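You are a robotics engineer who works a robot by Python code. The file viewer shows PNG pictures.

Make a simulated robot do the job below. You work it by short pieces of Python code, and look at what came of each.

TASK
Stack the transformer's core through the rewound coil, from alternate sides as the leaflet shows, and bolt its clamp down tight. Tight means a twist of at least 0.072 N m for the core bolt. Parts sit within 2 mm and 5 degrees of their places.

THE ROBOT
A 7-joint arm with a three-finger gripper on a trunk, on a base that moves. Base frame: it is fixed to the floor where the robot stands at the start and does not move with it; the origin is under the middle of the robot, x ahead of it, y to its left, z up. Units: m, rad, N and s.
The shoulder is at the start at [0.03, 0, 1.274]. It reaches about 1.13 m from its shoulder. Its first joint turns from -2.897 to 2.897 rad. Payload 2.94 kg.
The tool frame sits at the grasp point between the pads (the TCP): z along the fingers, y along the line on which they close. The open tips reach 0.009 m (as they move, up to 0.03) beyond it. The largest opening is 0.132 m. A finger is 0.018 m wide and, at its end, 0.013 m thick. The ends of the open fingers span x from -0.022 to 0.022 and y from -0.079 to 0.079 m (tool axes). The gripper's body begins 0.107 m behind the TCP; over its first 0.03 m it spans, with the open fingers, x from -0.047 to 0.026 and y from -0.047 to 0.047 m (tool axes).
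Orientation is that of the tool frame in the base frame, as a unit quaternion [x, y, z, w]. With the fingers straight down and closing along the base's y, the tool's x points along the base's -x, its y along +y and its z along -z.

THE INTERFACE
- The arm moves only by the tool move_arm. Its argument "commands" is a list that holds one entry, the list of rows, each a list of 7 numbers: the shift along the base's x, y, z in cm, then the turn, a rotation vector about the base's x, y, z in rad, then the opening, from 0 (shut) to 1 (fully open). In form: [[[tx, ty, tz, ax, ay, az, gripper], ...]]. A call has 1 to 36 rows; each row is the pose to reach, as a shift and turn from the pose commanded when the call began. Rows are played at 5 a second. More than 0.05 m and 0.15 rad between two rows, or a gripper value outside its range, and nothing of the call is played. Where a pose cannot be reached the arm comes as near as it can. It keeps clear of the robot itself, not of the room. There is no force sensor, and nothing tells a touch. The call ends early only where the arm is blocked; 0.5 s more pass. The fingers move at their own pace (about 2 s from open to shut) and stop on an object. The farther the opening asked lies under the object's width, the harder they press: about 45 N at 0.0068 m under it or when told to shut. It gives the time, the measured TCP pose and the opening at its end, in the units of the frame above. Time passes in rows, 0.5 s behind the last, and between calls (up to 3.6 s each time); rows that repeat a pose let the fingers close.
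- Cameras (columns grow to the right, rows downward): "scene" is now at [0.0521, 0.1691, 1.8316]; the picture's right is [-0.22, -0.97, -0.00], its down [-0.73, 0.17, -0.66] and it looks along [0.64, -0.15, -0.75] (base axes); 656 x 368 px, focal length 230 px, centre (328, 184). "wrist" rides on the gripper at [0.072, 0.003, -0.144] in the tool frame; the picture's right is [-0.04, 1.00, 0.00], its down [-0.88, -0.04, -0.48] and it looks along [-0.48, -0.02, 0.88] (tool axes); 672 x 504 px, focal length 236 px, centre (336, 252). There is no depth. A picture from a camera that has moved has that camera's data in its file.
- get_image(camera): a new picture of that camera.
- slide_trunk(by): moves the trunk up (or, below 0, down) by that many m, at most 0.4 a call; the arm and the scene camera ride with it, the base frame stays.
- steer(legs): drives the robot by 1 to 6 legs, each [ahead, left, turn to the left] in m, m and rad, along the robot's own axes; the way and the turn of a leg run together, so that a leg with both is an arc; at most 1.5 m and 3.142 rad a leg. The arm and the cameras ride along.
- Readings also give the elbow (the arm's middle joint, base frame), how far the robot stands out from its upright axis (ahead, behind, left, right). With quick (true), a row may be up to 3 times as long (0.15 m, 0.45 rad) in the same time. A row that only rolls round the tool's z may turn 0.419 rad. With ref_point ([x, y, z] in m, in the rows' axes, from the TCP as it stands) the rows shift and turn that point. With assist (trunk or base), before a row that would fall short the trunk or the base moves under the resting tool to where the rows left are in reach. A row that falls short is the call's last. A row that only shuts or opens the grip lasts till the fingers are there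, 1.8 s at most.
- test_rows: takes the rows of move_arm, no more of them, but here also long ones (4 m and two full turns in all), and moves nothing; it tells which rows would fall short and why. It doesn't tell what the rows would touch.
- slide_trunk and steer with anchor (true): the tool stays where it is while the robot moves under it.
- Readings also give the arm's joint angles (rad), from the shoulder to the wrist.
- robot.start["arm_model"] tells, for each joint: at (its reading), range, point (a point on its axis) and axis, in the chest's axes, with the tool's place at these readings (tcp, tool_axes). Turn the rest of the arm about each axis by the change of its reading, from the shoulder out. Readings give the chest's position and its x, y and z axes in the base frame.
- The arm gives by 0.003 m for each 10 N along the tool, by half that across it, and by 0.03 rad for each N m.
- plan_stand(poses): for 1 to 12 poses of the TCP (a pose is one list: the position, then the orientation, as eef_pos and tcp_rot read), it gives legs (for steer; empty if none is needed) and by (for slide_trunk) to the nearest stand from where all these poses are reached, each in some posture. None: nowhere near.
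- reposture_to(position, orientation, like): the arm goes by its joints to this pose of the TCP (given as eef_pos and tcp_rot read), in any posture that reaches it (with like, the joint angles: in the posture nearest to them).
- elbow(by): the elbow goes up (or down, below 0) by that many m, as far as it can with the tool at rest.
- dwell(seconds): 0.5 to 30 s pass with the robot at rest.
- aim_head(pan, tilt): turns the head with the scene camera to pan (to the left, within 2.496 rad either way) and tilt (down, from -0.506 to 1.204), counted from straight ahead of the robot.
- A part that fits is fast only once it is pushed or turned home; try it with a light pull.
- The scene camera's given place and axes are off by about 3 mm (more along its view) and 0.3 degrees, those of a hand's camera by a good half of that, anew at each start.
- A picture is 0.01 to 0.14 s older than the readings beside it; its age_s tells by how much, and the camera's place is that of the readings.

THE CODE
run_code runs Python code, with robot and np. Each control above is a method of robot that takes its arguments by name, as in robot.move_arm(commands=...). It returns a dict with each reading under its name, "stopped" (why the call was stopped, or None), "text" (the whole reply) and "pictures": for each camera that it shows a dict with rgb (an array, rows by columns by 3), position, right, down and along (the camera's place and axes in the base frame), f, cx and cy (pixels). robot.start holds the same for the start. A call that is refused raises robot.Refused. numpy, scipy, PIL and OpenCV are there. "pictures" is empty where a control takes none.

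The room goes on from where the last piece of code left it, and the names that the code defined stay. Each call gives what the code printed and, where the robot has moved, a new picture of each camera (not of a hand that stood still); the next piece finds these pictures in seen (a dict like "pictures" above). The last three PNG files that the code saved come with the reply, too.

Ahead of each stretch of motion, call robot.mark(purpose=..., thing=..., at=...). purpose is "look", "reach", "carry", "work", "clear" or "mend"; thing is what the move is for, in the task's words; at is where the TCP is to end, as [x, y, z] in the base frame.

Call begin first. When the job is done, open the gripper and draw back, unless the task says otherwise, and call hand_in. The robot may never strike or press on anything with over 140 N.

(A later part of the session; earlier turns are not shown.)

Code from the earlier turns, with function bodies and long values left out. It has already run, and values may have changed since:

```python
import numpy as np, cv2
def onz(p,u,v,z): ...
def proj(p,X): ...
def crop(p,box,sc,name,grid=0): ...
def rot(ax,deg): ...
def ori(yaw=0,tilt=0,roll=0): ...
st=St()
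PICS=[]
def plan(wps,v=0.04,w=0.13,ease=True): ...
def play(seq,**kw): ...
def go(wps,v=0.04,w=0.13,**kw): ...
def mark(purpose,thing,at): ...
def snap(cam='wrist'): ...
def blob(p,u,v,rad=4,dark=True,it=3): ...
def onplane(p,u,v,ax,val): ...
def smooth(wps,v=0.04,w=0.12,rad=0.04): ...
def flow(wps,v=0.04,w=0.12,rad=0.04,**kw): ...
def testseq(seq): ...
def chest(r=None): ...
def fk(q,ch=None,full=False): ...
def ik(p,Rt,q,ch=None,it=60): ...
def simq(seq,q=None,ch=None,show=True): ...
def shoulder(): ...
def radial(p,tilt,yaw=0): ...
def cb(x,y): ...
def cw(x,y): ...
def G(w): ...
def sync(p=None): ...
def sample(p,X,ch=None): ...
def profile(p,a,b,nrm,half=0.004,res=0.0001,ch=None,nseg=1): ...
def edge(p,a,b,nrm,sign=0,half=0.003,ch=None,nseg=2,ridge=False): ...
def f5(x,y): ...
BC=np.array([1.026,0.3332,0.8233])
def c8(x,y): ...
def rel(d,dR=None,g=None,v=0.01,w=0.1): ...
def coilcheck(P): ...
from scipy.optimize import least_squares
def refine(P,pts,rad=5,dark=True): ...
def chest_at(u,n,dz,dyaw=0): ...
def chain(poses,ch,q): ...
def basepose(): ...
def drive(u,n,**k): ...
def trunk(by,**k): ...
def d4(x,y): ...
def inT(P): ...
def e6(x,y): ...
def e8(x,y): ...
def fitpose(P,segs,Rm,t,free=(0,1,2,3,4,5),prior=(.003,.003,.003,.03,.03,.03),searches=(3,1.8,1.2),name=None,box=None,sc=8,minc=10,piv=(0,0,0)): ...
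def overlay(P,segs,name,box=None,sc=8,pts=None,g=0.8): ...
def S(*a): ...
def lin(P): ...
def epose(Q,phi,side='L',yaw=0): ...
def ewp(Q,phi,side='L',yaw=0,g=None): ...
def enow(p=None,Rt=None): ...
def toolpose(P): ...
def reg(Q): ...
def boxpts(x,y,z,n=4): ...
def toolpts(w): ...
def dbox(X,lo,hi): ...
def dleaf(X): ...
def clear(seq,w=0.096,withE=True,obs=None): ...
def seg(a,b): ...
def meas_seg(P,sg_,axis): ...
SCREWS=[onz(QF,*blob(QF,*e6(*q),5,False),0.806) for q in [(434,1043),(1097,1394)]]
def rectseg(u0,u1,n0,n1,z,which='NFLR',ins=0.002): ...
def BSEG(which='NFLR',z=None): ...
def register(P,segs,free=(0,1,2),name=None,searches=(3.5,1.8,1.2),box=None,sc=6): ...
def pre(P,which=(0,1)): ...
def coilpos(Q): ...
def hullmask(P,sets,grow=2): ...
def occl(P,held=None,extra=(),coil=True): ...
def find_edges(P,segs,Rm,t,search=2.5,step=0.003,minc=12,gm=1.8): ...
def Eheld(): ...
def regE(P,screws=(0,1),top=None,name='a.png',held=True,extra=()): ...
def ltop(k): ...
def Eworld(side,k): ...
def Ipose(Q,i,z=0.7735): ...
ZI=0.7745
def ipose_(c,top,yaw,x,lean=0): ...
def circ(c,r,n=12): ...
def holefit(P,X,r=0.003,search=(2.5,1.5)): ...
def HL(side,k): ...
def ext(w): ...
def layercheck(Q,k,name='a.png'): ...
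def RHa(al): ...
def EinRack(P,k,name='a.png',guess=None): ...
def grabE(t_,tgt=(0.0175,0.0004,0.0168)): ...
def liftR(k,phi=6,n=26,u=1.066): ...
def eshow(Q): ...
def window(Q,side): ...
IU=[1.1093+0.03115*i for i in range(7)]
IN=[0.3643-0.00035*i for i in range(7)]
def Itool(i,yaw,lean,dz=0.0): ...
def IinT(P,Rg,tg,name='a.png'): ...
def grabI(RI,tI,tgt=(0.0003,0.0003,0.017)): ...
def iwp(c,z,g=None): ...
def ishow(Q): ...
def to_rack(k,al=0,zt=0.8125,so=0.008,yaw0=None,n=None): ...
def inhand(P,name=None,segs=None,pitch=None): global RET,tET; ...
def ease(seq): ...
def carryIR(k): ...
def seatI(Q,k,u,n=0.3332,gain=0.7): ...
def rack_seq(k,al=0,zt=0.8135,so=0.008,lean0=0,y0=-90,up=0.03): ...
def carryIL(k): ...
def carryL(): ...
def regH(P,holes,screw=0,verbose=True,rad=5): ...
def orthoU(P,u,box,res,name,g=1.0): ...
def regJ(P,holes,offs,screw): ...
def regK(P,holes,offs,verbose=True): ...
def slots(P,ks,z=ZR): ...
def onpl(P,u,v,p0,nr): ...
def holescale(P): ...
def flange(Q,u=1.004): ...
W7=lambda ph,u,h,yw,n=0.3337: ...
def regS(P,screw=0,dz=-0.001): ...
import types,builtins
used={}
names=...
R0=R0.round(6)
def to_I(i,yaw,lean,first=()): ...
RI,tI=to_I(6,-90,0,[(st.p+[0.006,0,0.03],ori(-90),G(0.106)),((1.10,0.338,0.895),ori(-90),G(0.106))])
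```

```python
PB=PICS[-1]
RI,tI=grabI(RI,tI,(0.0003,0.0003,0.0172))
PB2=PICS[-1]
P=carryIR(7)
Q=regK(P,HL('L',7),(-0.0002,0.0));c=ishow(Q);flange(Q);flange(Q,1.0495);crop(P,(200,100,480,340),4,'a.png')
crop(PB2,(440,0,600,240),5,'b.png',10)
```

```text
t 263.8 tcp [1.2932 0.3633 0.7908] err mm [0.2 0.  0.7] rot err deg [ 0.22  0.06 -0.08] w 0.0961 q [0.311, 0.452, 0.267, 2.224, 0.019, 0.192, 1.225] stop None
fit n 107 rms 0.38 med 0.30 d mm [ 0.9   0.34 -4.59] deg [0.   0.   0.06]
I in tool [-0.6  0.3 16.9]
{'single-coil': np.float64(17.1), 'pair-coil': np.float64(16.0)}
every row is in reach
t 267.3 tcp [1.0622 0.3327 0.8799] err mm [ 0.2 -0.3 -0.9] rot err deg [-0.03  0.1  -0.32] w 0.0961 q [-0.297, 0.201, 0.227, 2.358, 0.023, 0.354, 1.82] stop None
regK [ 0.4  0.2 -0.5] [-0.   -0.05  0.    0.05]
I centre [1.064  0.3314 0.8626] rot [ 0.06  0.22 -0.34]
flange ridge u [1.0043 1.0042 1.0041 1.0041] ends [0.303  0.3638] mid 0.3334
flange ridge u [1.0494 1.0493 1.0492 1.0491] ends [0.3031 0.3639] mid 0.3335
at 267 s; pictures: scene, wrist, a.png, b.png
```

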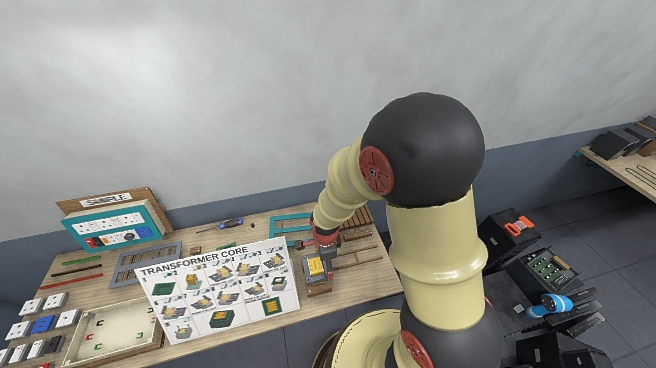

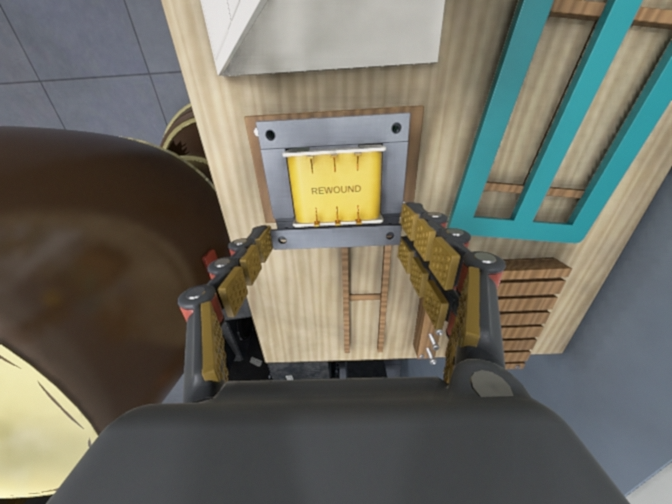

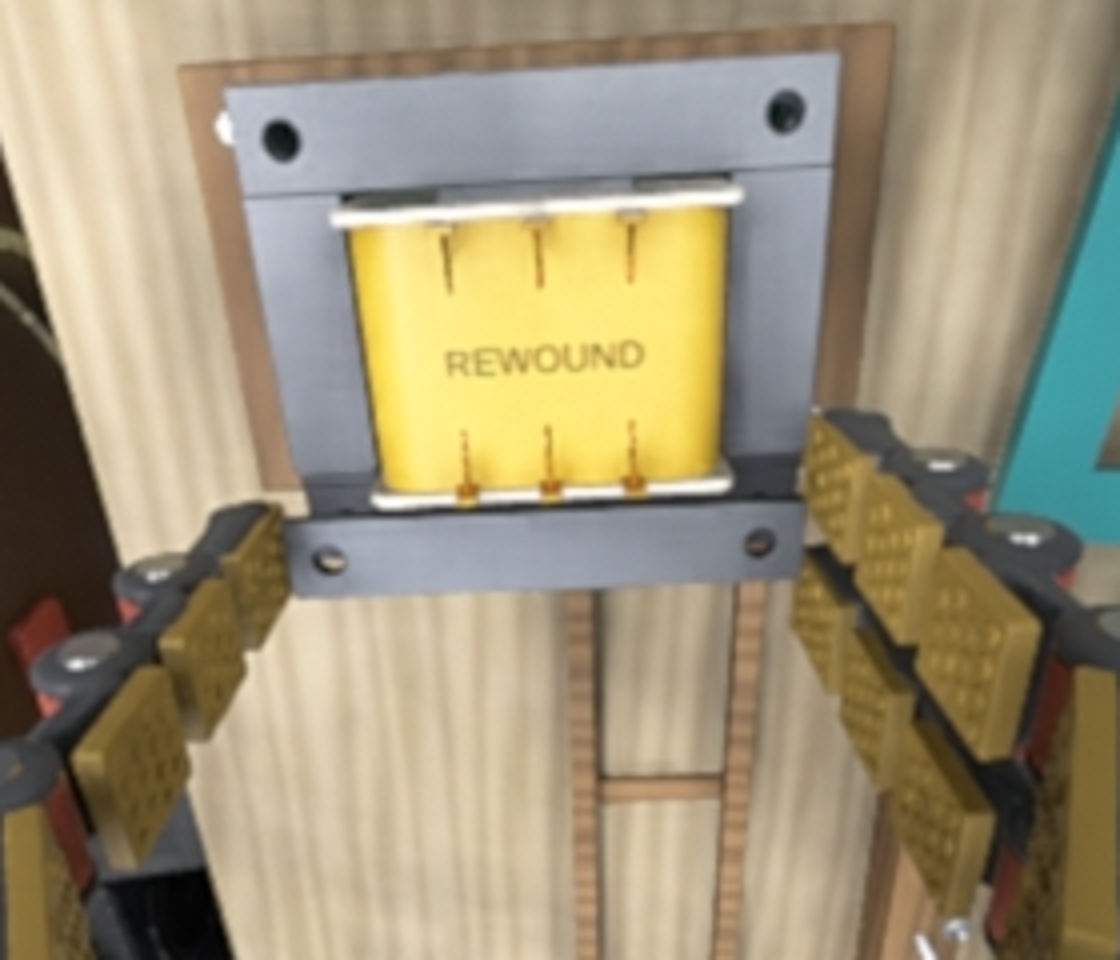

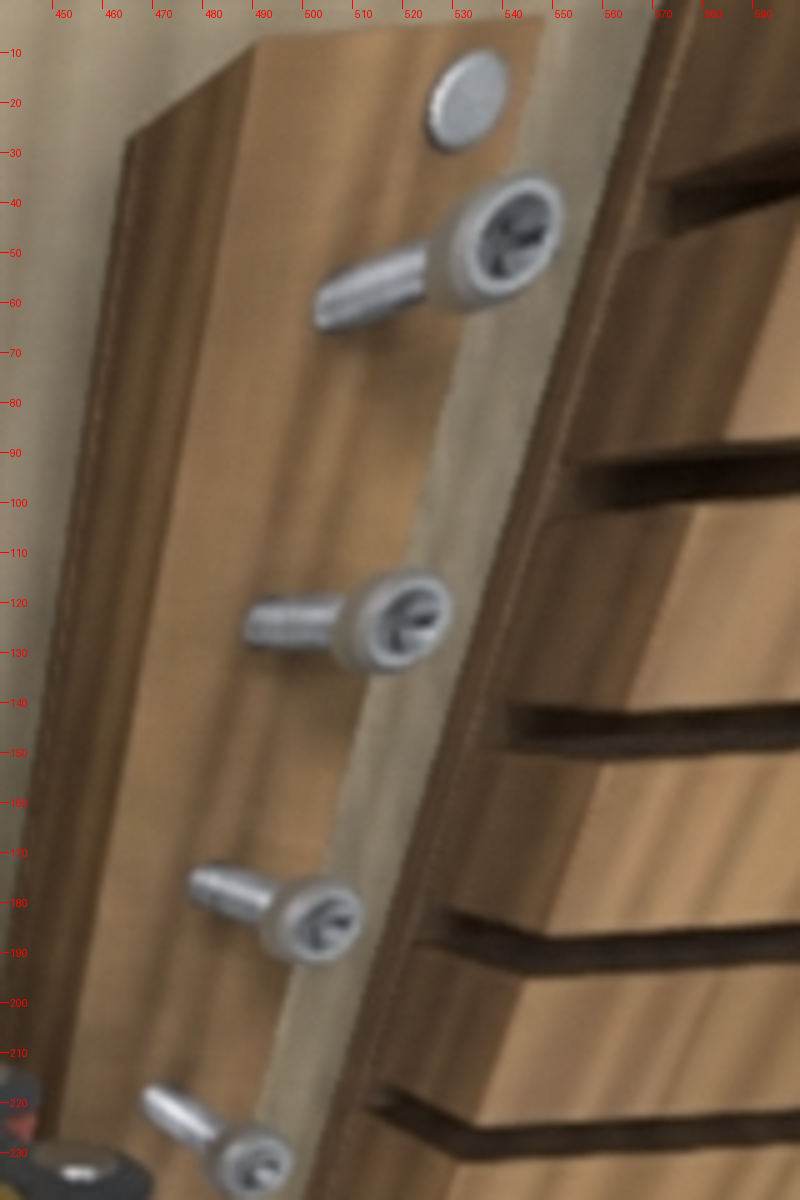

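```python
reg(Q)
play(plan([iwp((1.0605,c[1]+(0.3332-c[1])*0.75),ltop(7)+0.004)],v=0.004))
P=snap();Q=regK(P,HL('L',7),(-0.0002,0.0))
P=seatI(Q,7,1.0582,0.3333)
Q=regK(P,HL('L',7),(-0.0002,0.0));c=ishow(Q);print(ltop(7))
crop(P,(230,100,440,270),5,'a.png')
```

```text
t 268.3 tcp [1.0592 0.3341 0.8775] err mm [-0.8  1.5  1.7] rot err deg [0.19 0.17 0.26] w 0.0961 q [-0.305, 0.208, 0.23, 2.353, 0.019, 0.347, 1.824] stop None
regK [-0.7 -0.3 -0.5] [-0.01 -0.23  0.01  0.23]
I centre [1.061  0.3327 0.8597] rot [0.27 0.2  0.21]
t 269.5 tcp [1.0578 0.3344 0.8727] err mm [0.1 1.5 0.6] rot err deg [-0.51 -0.28  0.15] w 0.0961 q [-0.316, 0.223, 0.232, 2.34, 0.007, 0.356, 1.847] stop None
regK [ 0.2  1.2 -0.4] [-0.02 -0.34  0.02  0.33]
I centre [1.0591 0.3334 0.856 ] rot [-0.58 -0.27  0.14]
0.8548
at 270 s; pictures: scene, wrist, a.png
```

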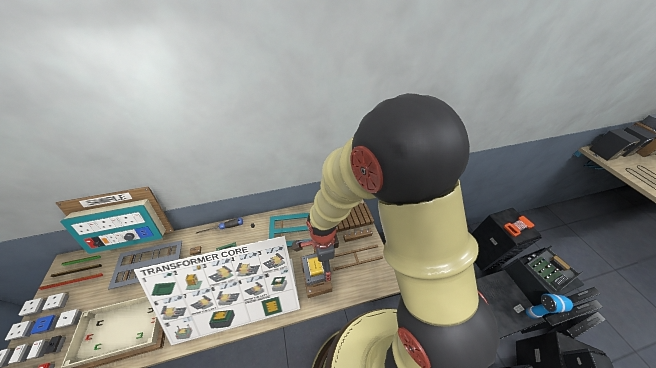

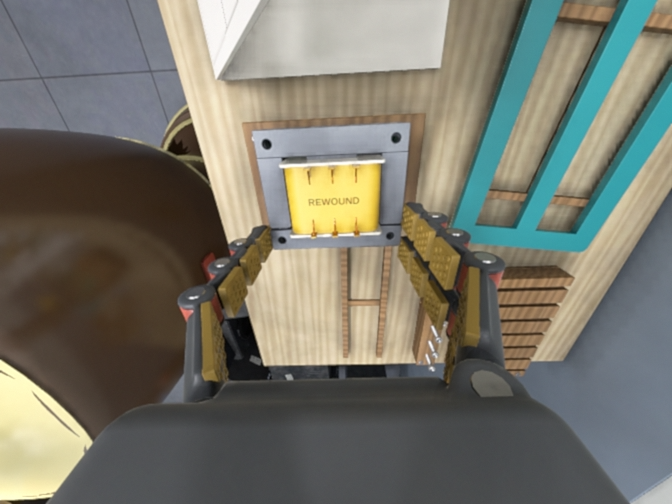

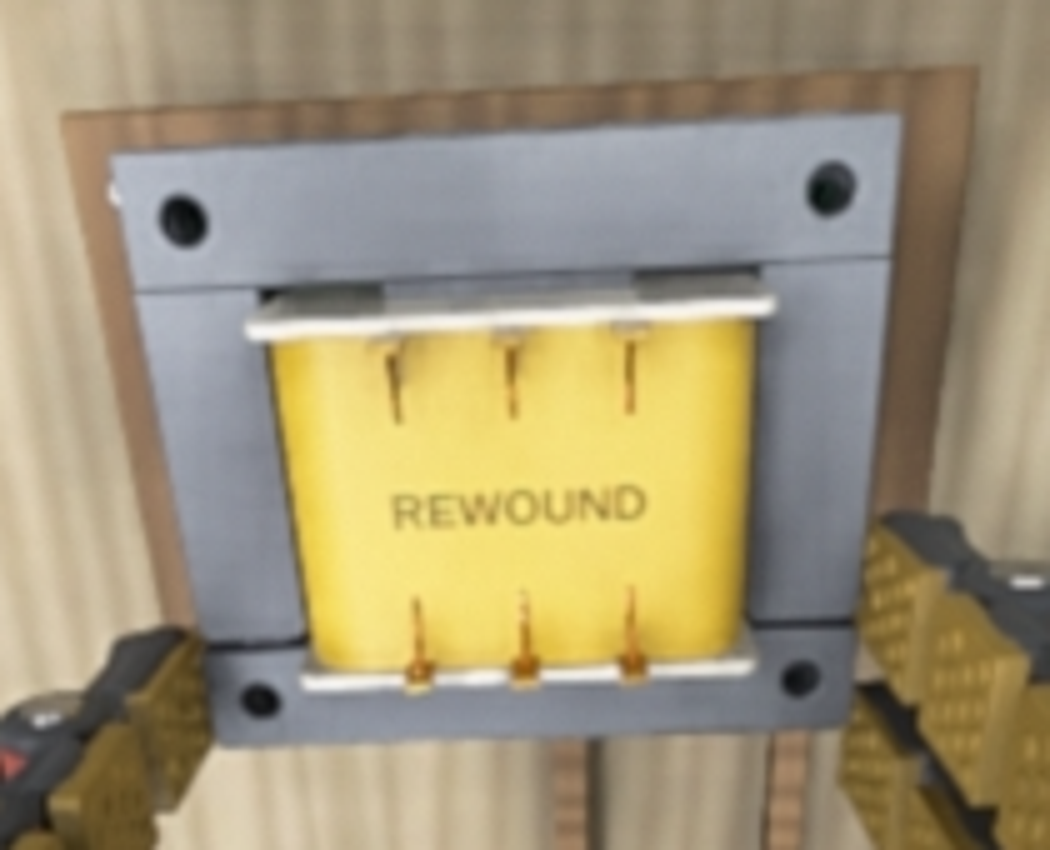

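```python
P96=PICS[-1]
mark("clear","I lamination",st.p+[0,0,0.03])
go([(None,None,G(0.106))])
P=snap();Q=regK(P,HL('L',7),(-0.0002,0.0))
for X in HL('R',7):
    h=holefit(Q,X);print((h[0]-X)*1000,h[1])
crop(P96,(170,215,290,390),6,'a.png',10);crop(P96,(390,195,520,390),6,'b.png',10)
```

```text
t 270.3 tcp [1.0576 0.3339 0.8732] err mm [-0.   1.   1.1] rot err deg [-0.59 -0.42  0.26] w 0.1056 q [-0.316, 0.223, 0.23, 2.339, 0.005, 0.36, 1.848] stop None
regK [ 0.2  1.1 -0.4] [-0.01 -0.23  0.01  0.23]
[ 0.8689 -0.1058  0.    ] 0.0027663150160654663
[ 0.5439 -0.2759  0.    ] 0.002810159333581117
at 270 s; pictures: scene, wrist, a.png, b.png
```

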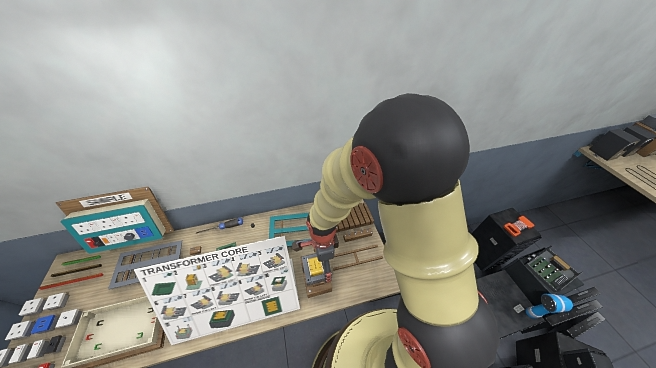

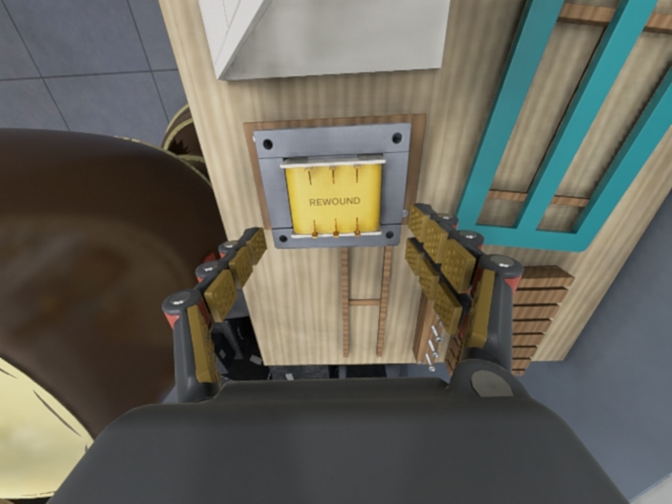

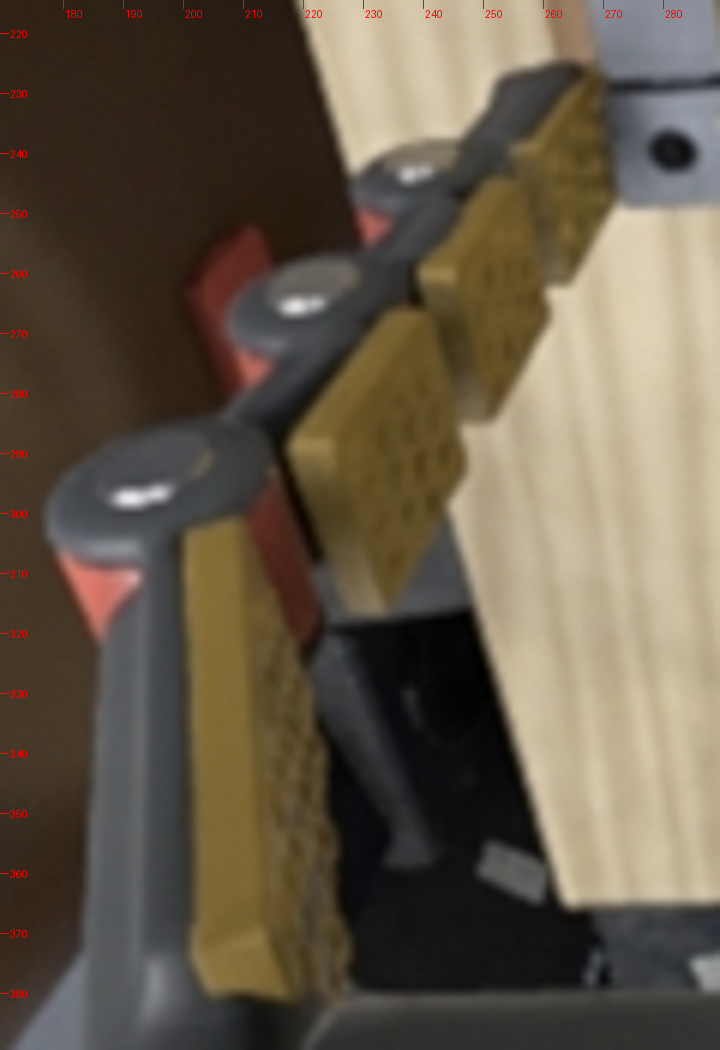

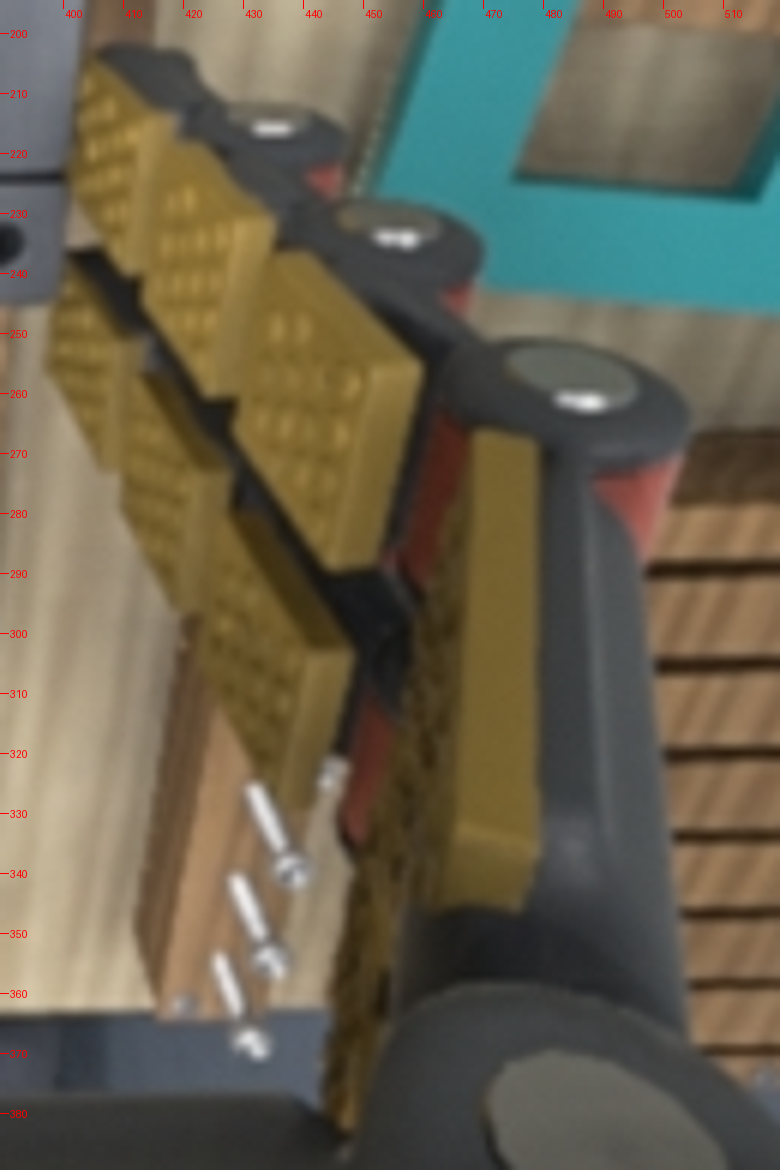

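```python
T96=inT(P96)
for nm,(a,b) in dict(d_tip=((268.5,227),(271.5,248)),d_base=((258.5,240.5),(263.5,261.5)),m1_tip=((254,245),(260.5,266)),m1_base=((244,260),(251,284)),m2_tip=((239.5,267),(247,292)),m2_base=((224.5,288),(233,316))).items():
    print(nm,(onplane(T96,*a,1,-0.0477)*1000).round(1),(onplane(T96,*b,1,-0.0477)*1000).round(1),(onplane(T96,*a,0,0.0085)*1000).round(1),(onplane(T96,*b,0,-0.0085)*1000).round(1))
for nm,(a,b) in dict(d_tip=((404,205),(401,226)),d_base=((414,214),(409,240)),m1_tip=((418,219),(413,243)),m1_base=((431,232),(423,261)),m2_tip=((435,238),(428,266)),m2_base=((452,255),(444,289)),l_dtip=((401,239),(397,254)),l_m2base=((441,303),(434,328))).items():
    print(nm,(onplane(T96,*a,1,0.0483)*1000).round(1),(onplane(T96,*b,1,0.0483)*1000).round(1))
```

```text
d_tip [ 10.1 -47.7  16.5] [ -5.8 -47.7  14.1] [  8.5 -49.   20.6] [ -8.5 -49.5  19.5]
d_base [ 11.  -47.7  -8. ] [ -4.8 -47.7  -7.3] [  8.5 -49.8  -2.5] [ -8.5 -50.2  -0.9]
m1_tip [ 12.1 -47.7 -16.5] [ -4.2 -47.7 -14. ] [  8.5 -50.8  -9. ] [ -8.5 -50.6  -6.8]
m1_base [ 12.  -47.7 -34. ] [ -4.2 -47.7 -33.2] [  8.5 -50.7 -27.8] [ -8.5 -50.5 -27.2]
m2_tip [ 11.9 -47.7 -40.8] [ -4.5 -47.7 -40.2] [  8.5 -50.5 -35.2] [ -8.5 -50.4 -34.9]
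m2_base [ 12.3 -47.7 -58.8] [ -3.5 -47.7 -59.4] [  8.5 -50.9 -53.6] [ -8.5 -51.  -54.1]
d_tip [22.9 48.3 14.8] [ 6.4 48.3 17.3]
d_base [24.5 48.3 -8.1] [ 5.6 48.3 -4.4]
m1_tip [ 24.3  48.3 -16. ] [  7.5  48.3 -12.7]
m1_base [ 25.2  48.3 -36.5] [  6.2  48.3 -32.2]
m2_tip [ 24.6  48.3 -42.1] [  7.6  48.3 -39.5]
m2_base [ 25.5  48.3 -60.1] [  8.3  48.3 -59.7]
l_dtip [-2.5 48.3 14.1] [-19.   48.3  21.2]
l_m2base [  0.4  48.3 -59.7] [-16.6  48.3 -58.2]
at 270 s; pictures: none, as the robot has not moved
```

```python
reg(Q)
mark("reach","core stack",(1.026,0.3332,0.855))
seq=ease(smooth([(st.p+[-0.002,0,0.02],st.R,G(0.106)),((1.034,0.3333,0.897),ori(-55),G(0.106)),((1.0265,0.3333,0.893),ori(0),G(0.10)),((1.0265,0.3333,0.868),ori(0),G(0.10))],v=0.015,w=0.13,rad=0.006))
clear(seq,0.10,False,{'stack':((.985,.285,.8),(1.069,.382,ltop(7)))})
assert testseq(seq)
play(seq)
P=snap()
crop(P,(230,130,440,330),5,'a.png',10)
for X in SCREWS: print(proj(P,np.array(X)))
```

```text
{'single-coil': np.float64(14.9), 'single-stack': np.float64(7.5), 'pair-leaf': np.float64(8.3), 'pair-coil': np.float64(5.6), 'pair-stack': np.float64(8.5)}
every row is in reach
t 274.2 tcp [1.0233 0.334  0.8682] err mm [-3.2  0.7  0.2] rot err deg [-0.21 -0.15 -0.19] w 0.0994 q [-0.4, 0.223, 0.272, 2.295, 0.003, 0.353, 0.368] stop None
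[373.6092 135.0022]
[304.9074 272.0081]
at 274 s; pictures: scene, wrist, a.png
```

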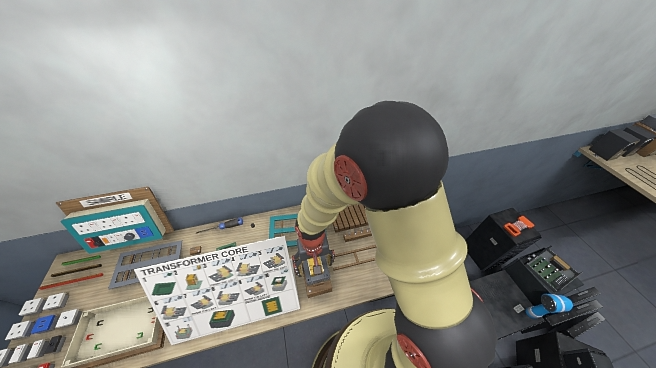

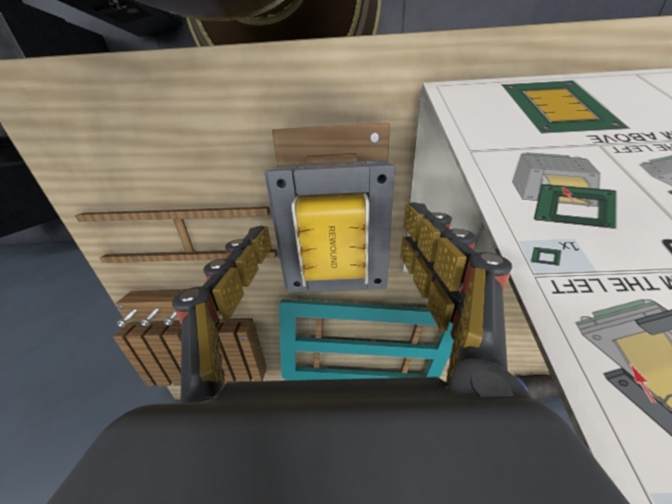

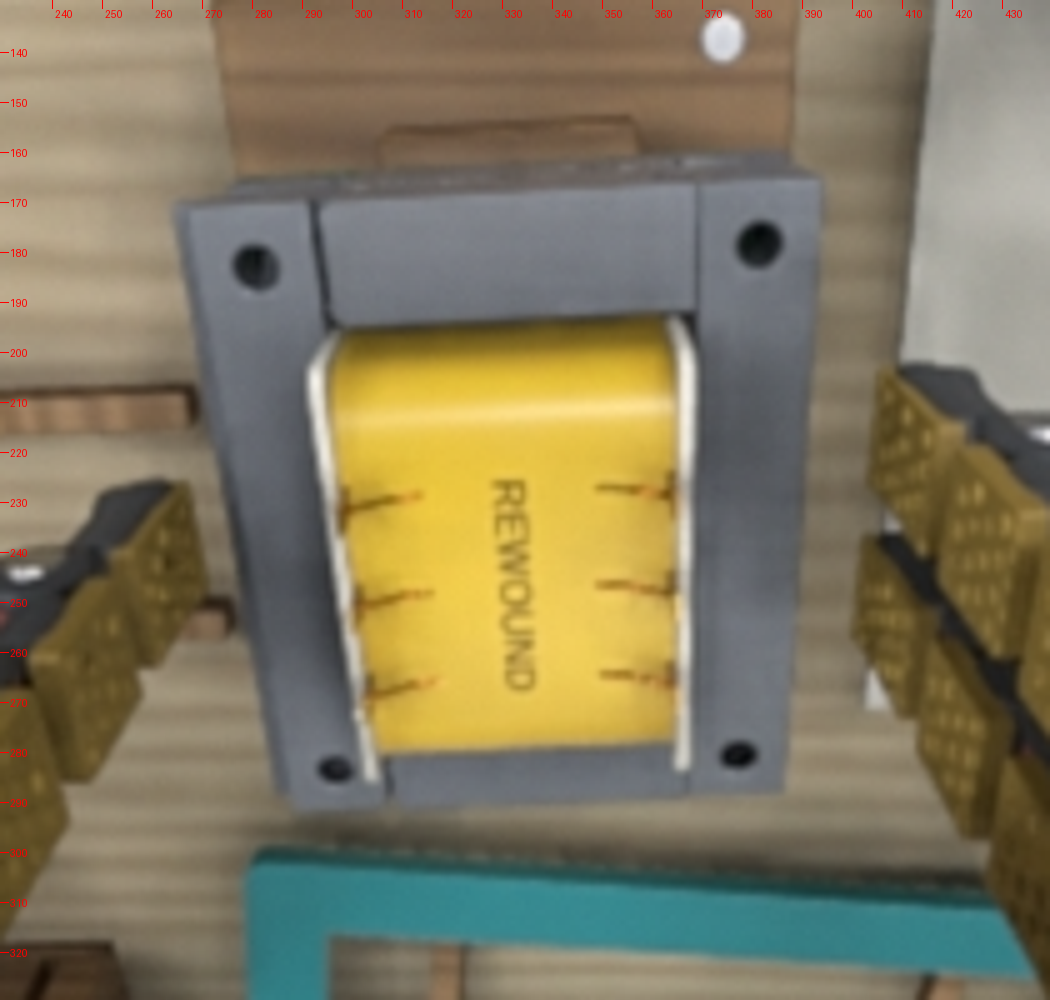

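```python
def reg4(P,zz,offs=None,screws=(),rad=7,verbose=True,r=0.003):
    offs=np.zeros((4,2)) if offs is None else np.array(offs)
    pts=np.array([[BC[0]+su*.032+o[0],BC[1]+sn*.04+o[1],zz] for (su,sn),o in zip(((-1,-1),(-1,1),(1,-1),(1,1)),offs)]);Q=dict(P)
    for it in range(2):
        uv=[proj(Q,holefit(Q,onz(Q,*blob(Q,*proj(Q,X),rad),X[2]) if it==0 else X,r)[0]) for X in pts]
        uv+=[blob(Q,*proj(Q,SCREWS[k]),6,False,6) for k in screws];al=np.array(list(pts)+[SCREWS[k] for k in screws])
        def f(x):
            Z=dict(P);Z['position']=P['position']+x;return (proj(Z,al)-np.array(uv)).ravel()
        s=least_squares(f,np.zeros(3),x_scale=1e-3);Q=dict(P);Q['position']=P['position']+s.x
    if verbose: print('reg4',(s.x*1000).round(1),s.fun.round(2),'tool',toolpose(Q)[0])
    return Q
Q=reg4(P,ltop(7),[(-.0002,0),(-.0002,0),(.0009,-.0001),(.0005,-.0003)],(0,))
reg(Q)
mark("work","core stack",(1.026,0.3332,0.855))
seq=ease(plan([((1.0258,0.3333,0.8555),ori(0),G(0.09))],v=0.007))
play(seq)
P=snap();Q=reg4(P,ltop(7),[(-.0002,0),(-.0002,0),(.0009,-.0001),(.0005,-.0003)],(0,))
```

```text
reg4 [ 0.8 -1.   0.4] [-0.23  0.16 -0.37  0.21  0.16  0.13  0.2  -0.07  0.26 -0.49] tool [1.0257 0.3344 0.8688]
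t 275.3 tcp [1.0231 0.3354 0.8548] err mm [-2.7  2.1 -0.7] rot err deg [0.11 0.2  0.22] w 0.0892 q [-0.398, 0.244, 0.293, 2.292, 0.007, 0.305, 0.356] stop None
reg4 [ 1.3 -1.  -0.6] [-0.17  0.28 -0.5   0.19  0.11  0.13  0.12 -0.17  0.44 -0.51] tool [1.0258 0.334  0.8551]
at 275 s; pictures: scene, wrist
```

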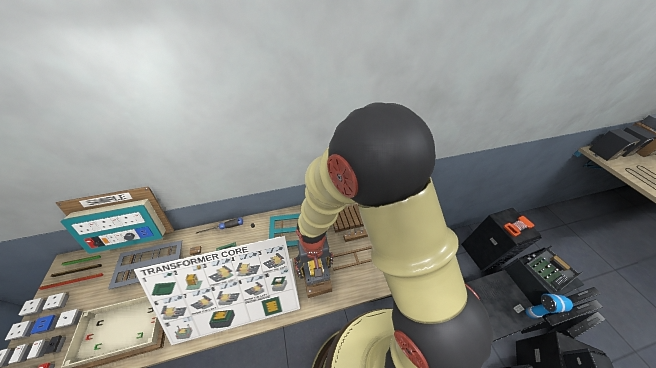

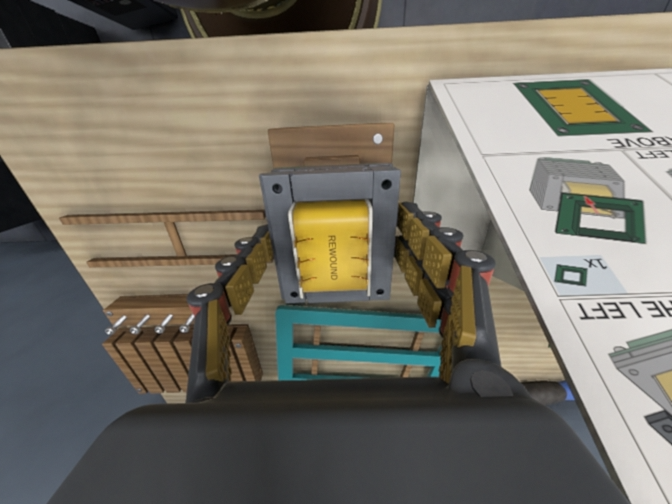

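```python
go([(st.p+[0.0004,0,0],None,G(0.083))]);go([(None,None,G(0.074))])
P=snap();Q=regS(P,0,-0.0005);print(toolpose(Q)[0])
for sd in 'LR':
    for X in HL(sd,7):
        h=holefit(Q,X);print(sd,((h[0]-X)*1000).round(2),h[1])
crop(P,(230,130,440,330),5,'a.png',10)
```

```text
t 276.3 tcp [1.0234 0.335  0.8543] err mm [-2.8  1.7 -1.2] rot err deg [0.06 0.1  0.32] w 0.0827 q [-0.4, 0.244, 0.293, 2.292, -0.002, 0.307, 0.367] stop None
t 281.5 tcp [1.0247 0.3334 0.8545] err mm [-1.5  0.1 -1. ] rot err deg [0.21 0.15 0.32] w 0.08 q [-0.396, 0.243, 0.293, 2.295, 0.01, 0.302, 0.351] stop None
[1.0262 0.3329 0.8547]
L [-0.41 -0.71  0.  ] 0.0028674352178728675
L [-0.57 -0.8   0.  ] 0.0025152210542171583
R [-0.15 -0.76  0.  ] 0.0028550269241722037
R [-0.51 -0.86  0.  ] 0.0025774655890171473
at 282 s; pictures: scene, wrist, a.png
```

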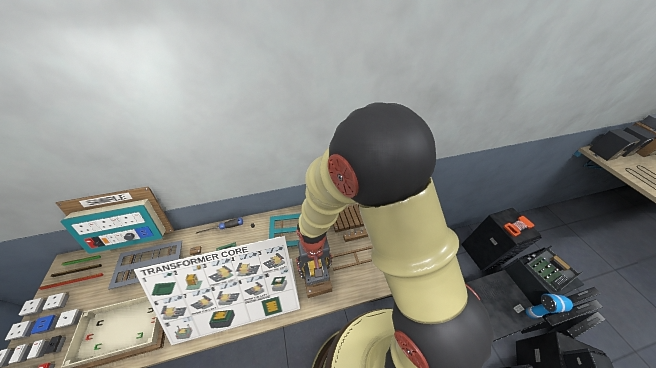

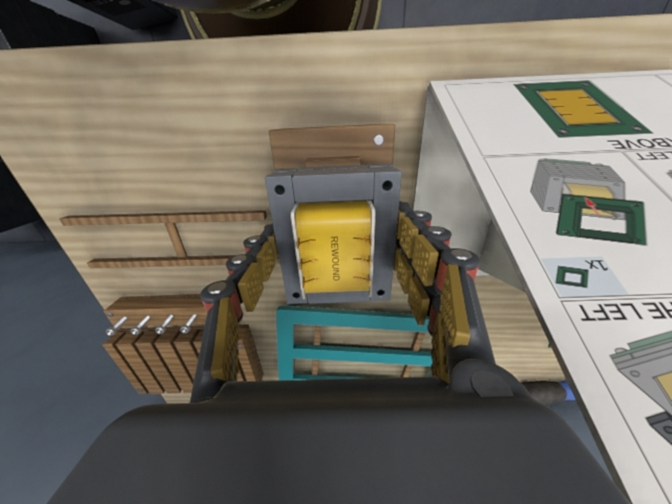

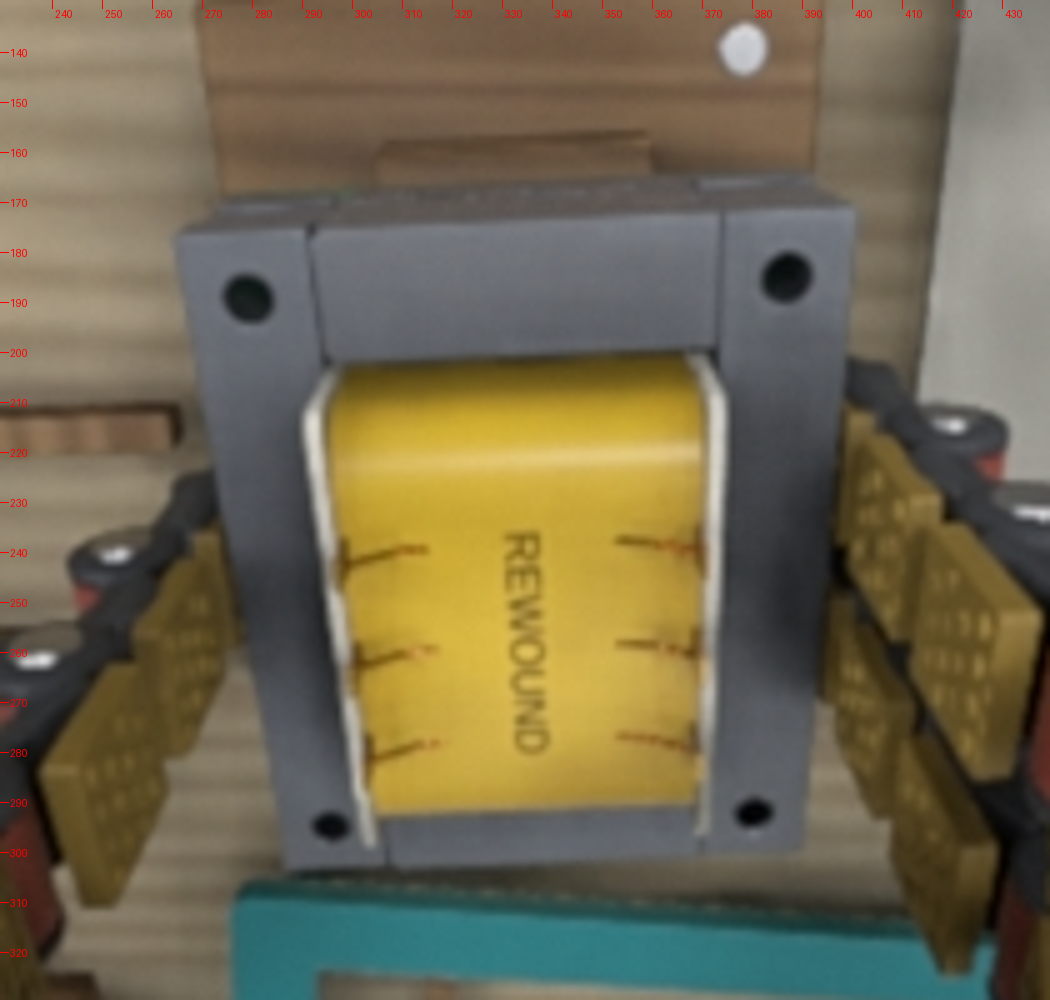

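```python
mark("work","core stack",(1.026,0.3332,0.8478))
go([(None,None,G(0.086)),(st.p+[0,0,-0.0035],None,G(0.086)),(st.p+[0,0,-0.007],None,G(0.086))])
P=snap();Q=regS(P,0,-0.0005);print(toolpose(Q)[0])
go([(None,None,G(0.074))])
P=snap();Q=regS(P,0,-0.0005);print(toolpose(Q)[0])
for sd in 'LR':
    for X in HL(sd,7):
        h=holefit(Q,X);print(sd,((h[0]-X)*1000).round(2),h[1])
crop(P,(230,130,440,330),5,'a.png',10)
```

```text
t 283.0 tcp [1.0253 0.3341 0.8473] err mm [-0.9  0.8 -1.2] rot err deg [0.11 0.2  0.32] w 0.0865 q [-0.394, 0.257, 0.304, 2.288, 0.01, 0.288, 0.349] stop None
[1.0266 0.3335 0.8468]
t 284.4 tcp [1.0253 0.3338 0.8471] err mm [-0.9  0.5 -1.4] rot err deg [0.16 0.05 0.32] w 0.0803 q [-0.398, 0.258, 0.304, 2.286, 0.007, 0.288, 0.356] stop None
[1.0266 0.333  0.8467]
L [ 0.34 -0.75  0.  ] 0.002868286905593273
L [ 0.1  -1.24  0.  ] 0.002499539282080728
R [ 0.25 -0.91  0.  ] 0.002864600485307918
R [ 0.04 -1.44  0.  ] 0.0024542833255704367
at 284 s; pictures: scene, wrist, a.png
```

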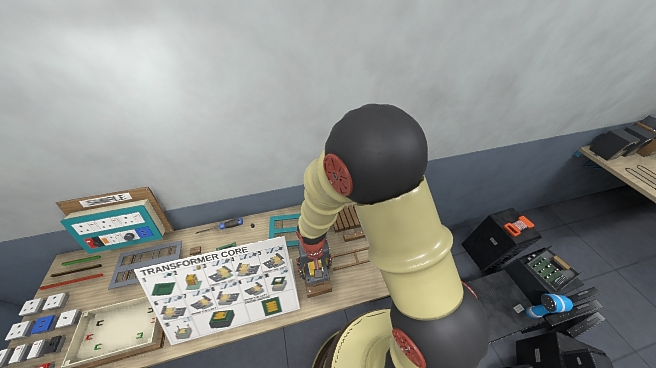

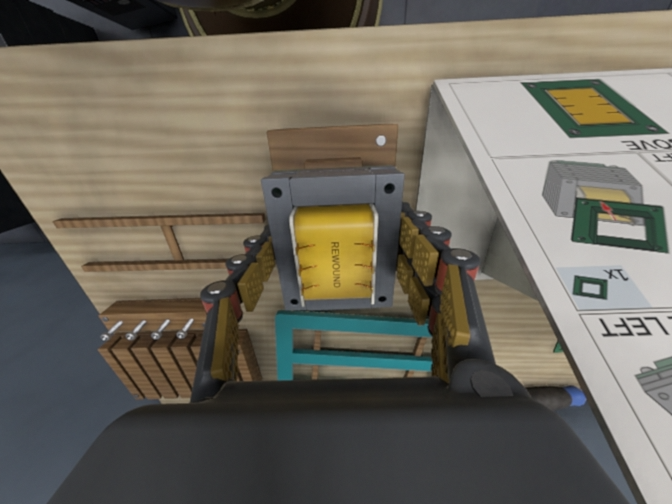

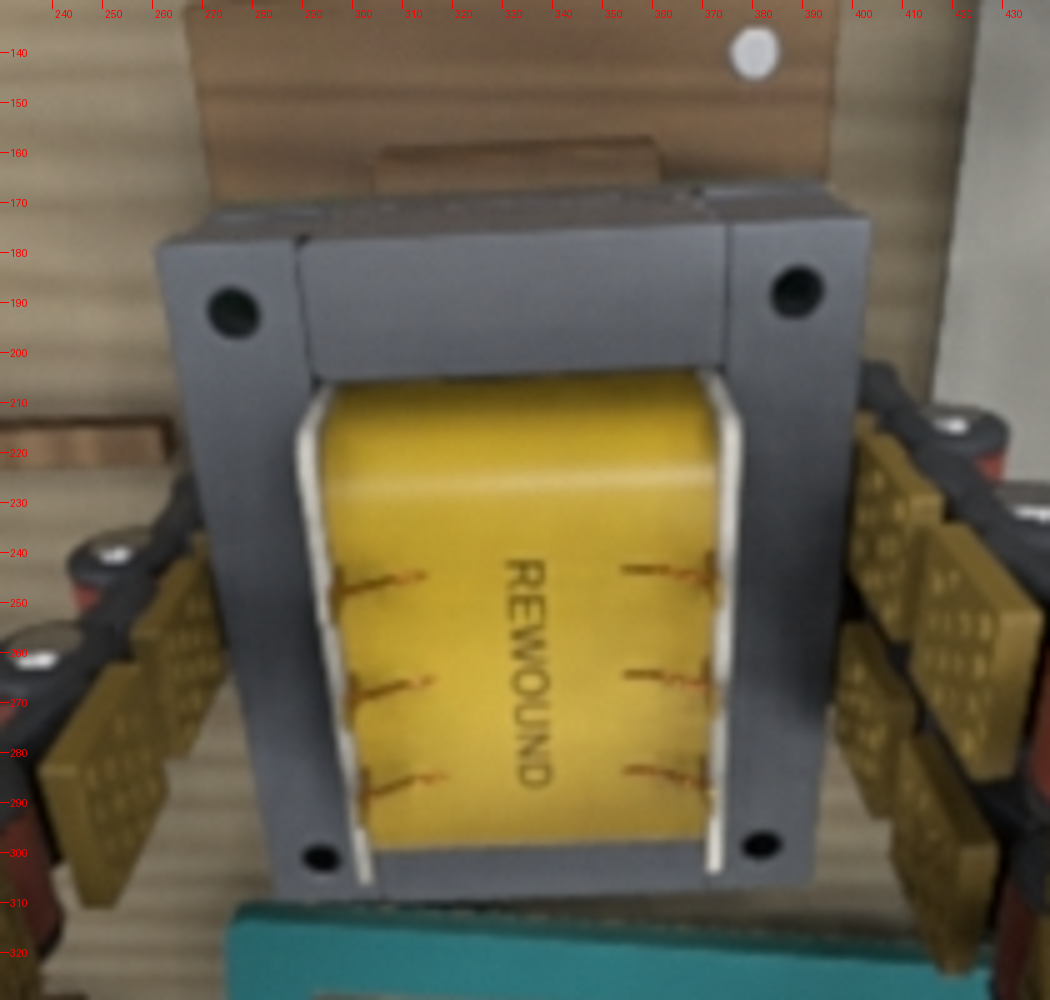

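```python
Q=reg4(P,ltop(7),[(.0002,-.0005)]*4,(0,));reg(Q)
mark("reach","core stack",(1.054,0.3330,0.8516))
seq=plan([(None,None,G(0.10))]);play(seq)
seq=ease(smooth([((1.0265,0.3332,0.888),ori(0),G(0.106)),((1.030,0.3332,0.893),ori(-40),G(0.106)),((1.052,0.3330,0.886),ori(-90),G(0.106)),((1.054,0.3330,0.8535),ori(-90),G(0.106))],v=0.016,w=0.13,rad=0.006))
clear(seq,0.106,False,{'stack':((.985,.285,.8),(1.067,.382,ltop(7)))})
assert testseq(seq)
play(seq)
P=snap();Q=reg4(P,ltop(7),[(.0002,-.0005)]*4)
crop(P,(230,100,440,300),5,'a.png',10)
```

```text
reg4 [ 1.  -0.7  0.1] [-0.01 -0.13 -0.35  0.05  0.37  0.15  0.05  0.27 -0.15 -0.34] tool [1.0266 0.3332 0.8473]
t 285.4 tcp [1.025  0.3339 0.8473] err mm [-1.6  0.7 -0. ] rot err deg [-0.08 -0.19  0.07] w 0.0994 q [-0.396, 0.257, 0.304, 2.286, 0.007, 0.29, 0.354] stop None
{'single-coil': np.float64(17.2), 'single-stack': np.float64(5.0), 'pair-leaf': np.float64(4.7), 'pair-coil': np.float64(7.8), 'pair-stack': np.float64(4.0), 'cam-leaf': np.float64(21.7)}
every row is in reach
t 289.4 tcp [1.0511 0.3324 0.8536] err mm [-2.9 -0.6  0.1] rot err deg [-0.34 -0.46  0.27] w 0.1057 q [-0.332, 0.218, 0.337, 2.286, -0.012, 0.304, 1.878] stop None
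reg4 [ 0.1 -0.1 -1.6] [-0.05 -0.39 -0.18  0.35  0.07 -0.11  0.22  0.15] tool [1.0538 0.3313 0.8539]
at 289 s; pictures: scene, wrist, a.png
```

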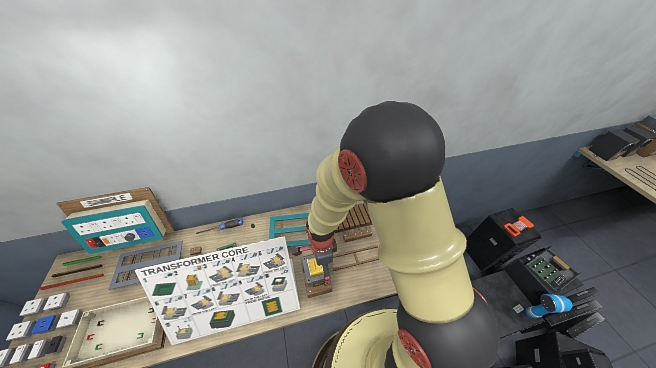

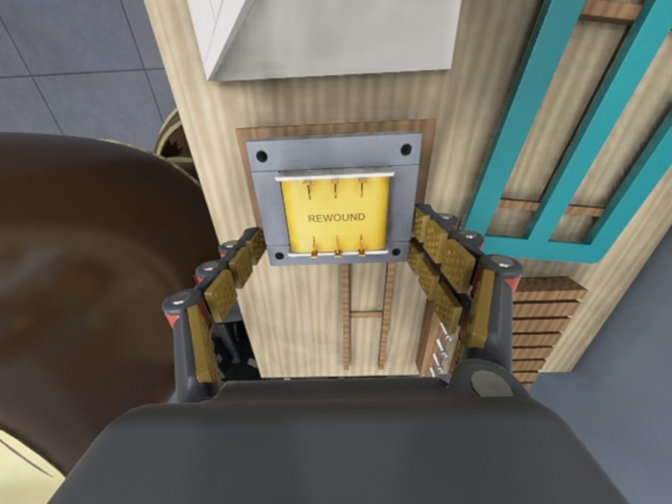

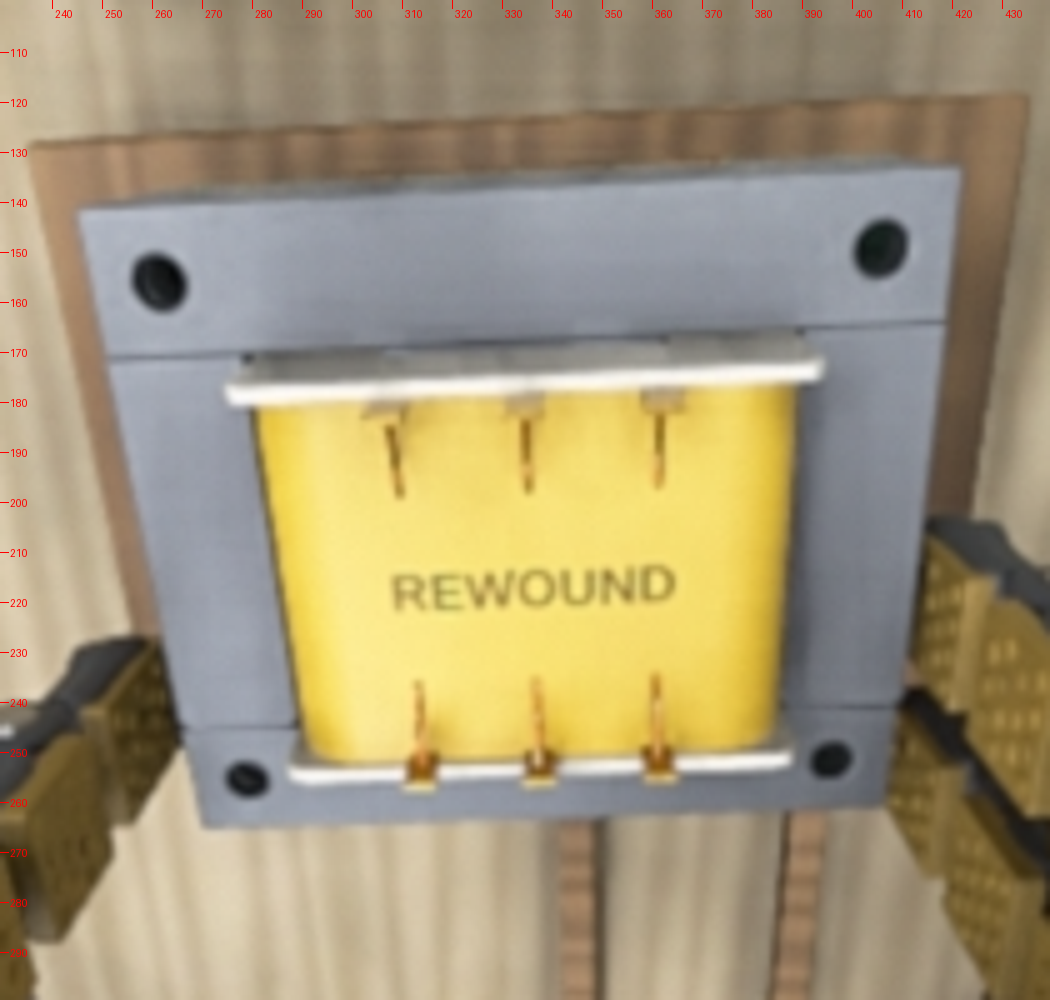

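```python
reg(Q)
mark("work","core stack",(1.054,0.3328,0.8516))
play(ease(plan([((1.054,0.3325,0.8442),ori(-90),G(0.102))],v=0.006)))
P=snap();Q=reg4(P,ltop(7),[(.0002,-.0005)]*4)
go([(None,None,G(0.090))])
P=snap();Q=reg4(P,ltop(7),[(.0002,-.0005)]*4)
go([(None,None,G(0.102)),(st.p+[0,0,0.004],None,G(0.102)),(st.p+[0,0,0.0074],None,G(0.102))])
go([(None,None,G(0.090))])
P=snap();Q=reg4(P,ltop(7),[(.0002,-.0005)]*4)
crop(P,(230,100,440,300),5,'a.png',10)
```

```text
t 290.3 tcp [1.0535 0.3357 0.8439] err mm [-0.5  3.2 -0.3] rot err deg [ 0.03 -0.11 -0.2 ] w 0.1016 q [-0.328, 0.234, 0.351, 2.281, -0.007, 0.271, 1.88] stop None
reg4 [ 0.7  0.9 -1.3] [-0.08 -0.39 -0.23  0.32  0.14 -0.1   0.25  0.19] tool [1.054  0.3334 0.8447]
t 291.7 tcp [1.0538 0.3355 0.8437] err mm [-0.2  3.  -0.5] rot err deg [ 0.05  0.25 -0.2 ] w 0.0957 q [-0.325, 0.236, 0.351, 2.279, 0.012, 0.271, 1.855] stop None
reg4 [-0.5 -0.6 -1.1] [ 0.04 -0.44 -0.04  0.42 -0.08 -0.06  0.09  0.07] tool [1.0543 0.3329 0.8445]
t 293.1 tcp [1.0531 0.3346 0.8513] err mm [-0.9  2.1 -0.3] rot err deg [ 0.47  0.02 -0.2 ] w 0.1015 q [-0.33, 0.218, 0.346, 2.288, -0.007, 0.278, 1.878] stop None
t 294.3 tcp [1.0532 0.3347 0.851 ] err mm [-0.8  2.2 -0.6] rot err deg [ 0.28 -0.16 -0.2 ] w 0.0958 q [-0.328, 0.222, 0.346, 2.286, -0.007, 0.281, 1.876] stop None
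reg4 [-0.9 -1.1 -0.7] [ 0.17 -0.65  0.1   0.55 -0.2  -0.23 -0.13  0.34] tool [1.0541 0.3328 0.8506]
at 294 s; pictures: scene, wrist, a.png
```

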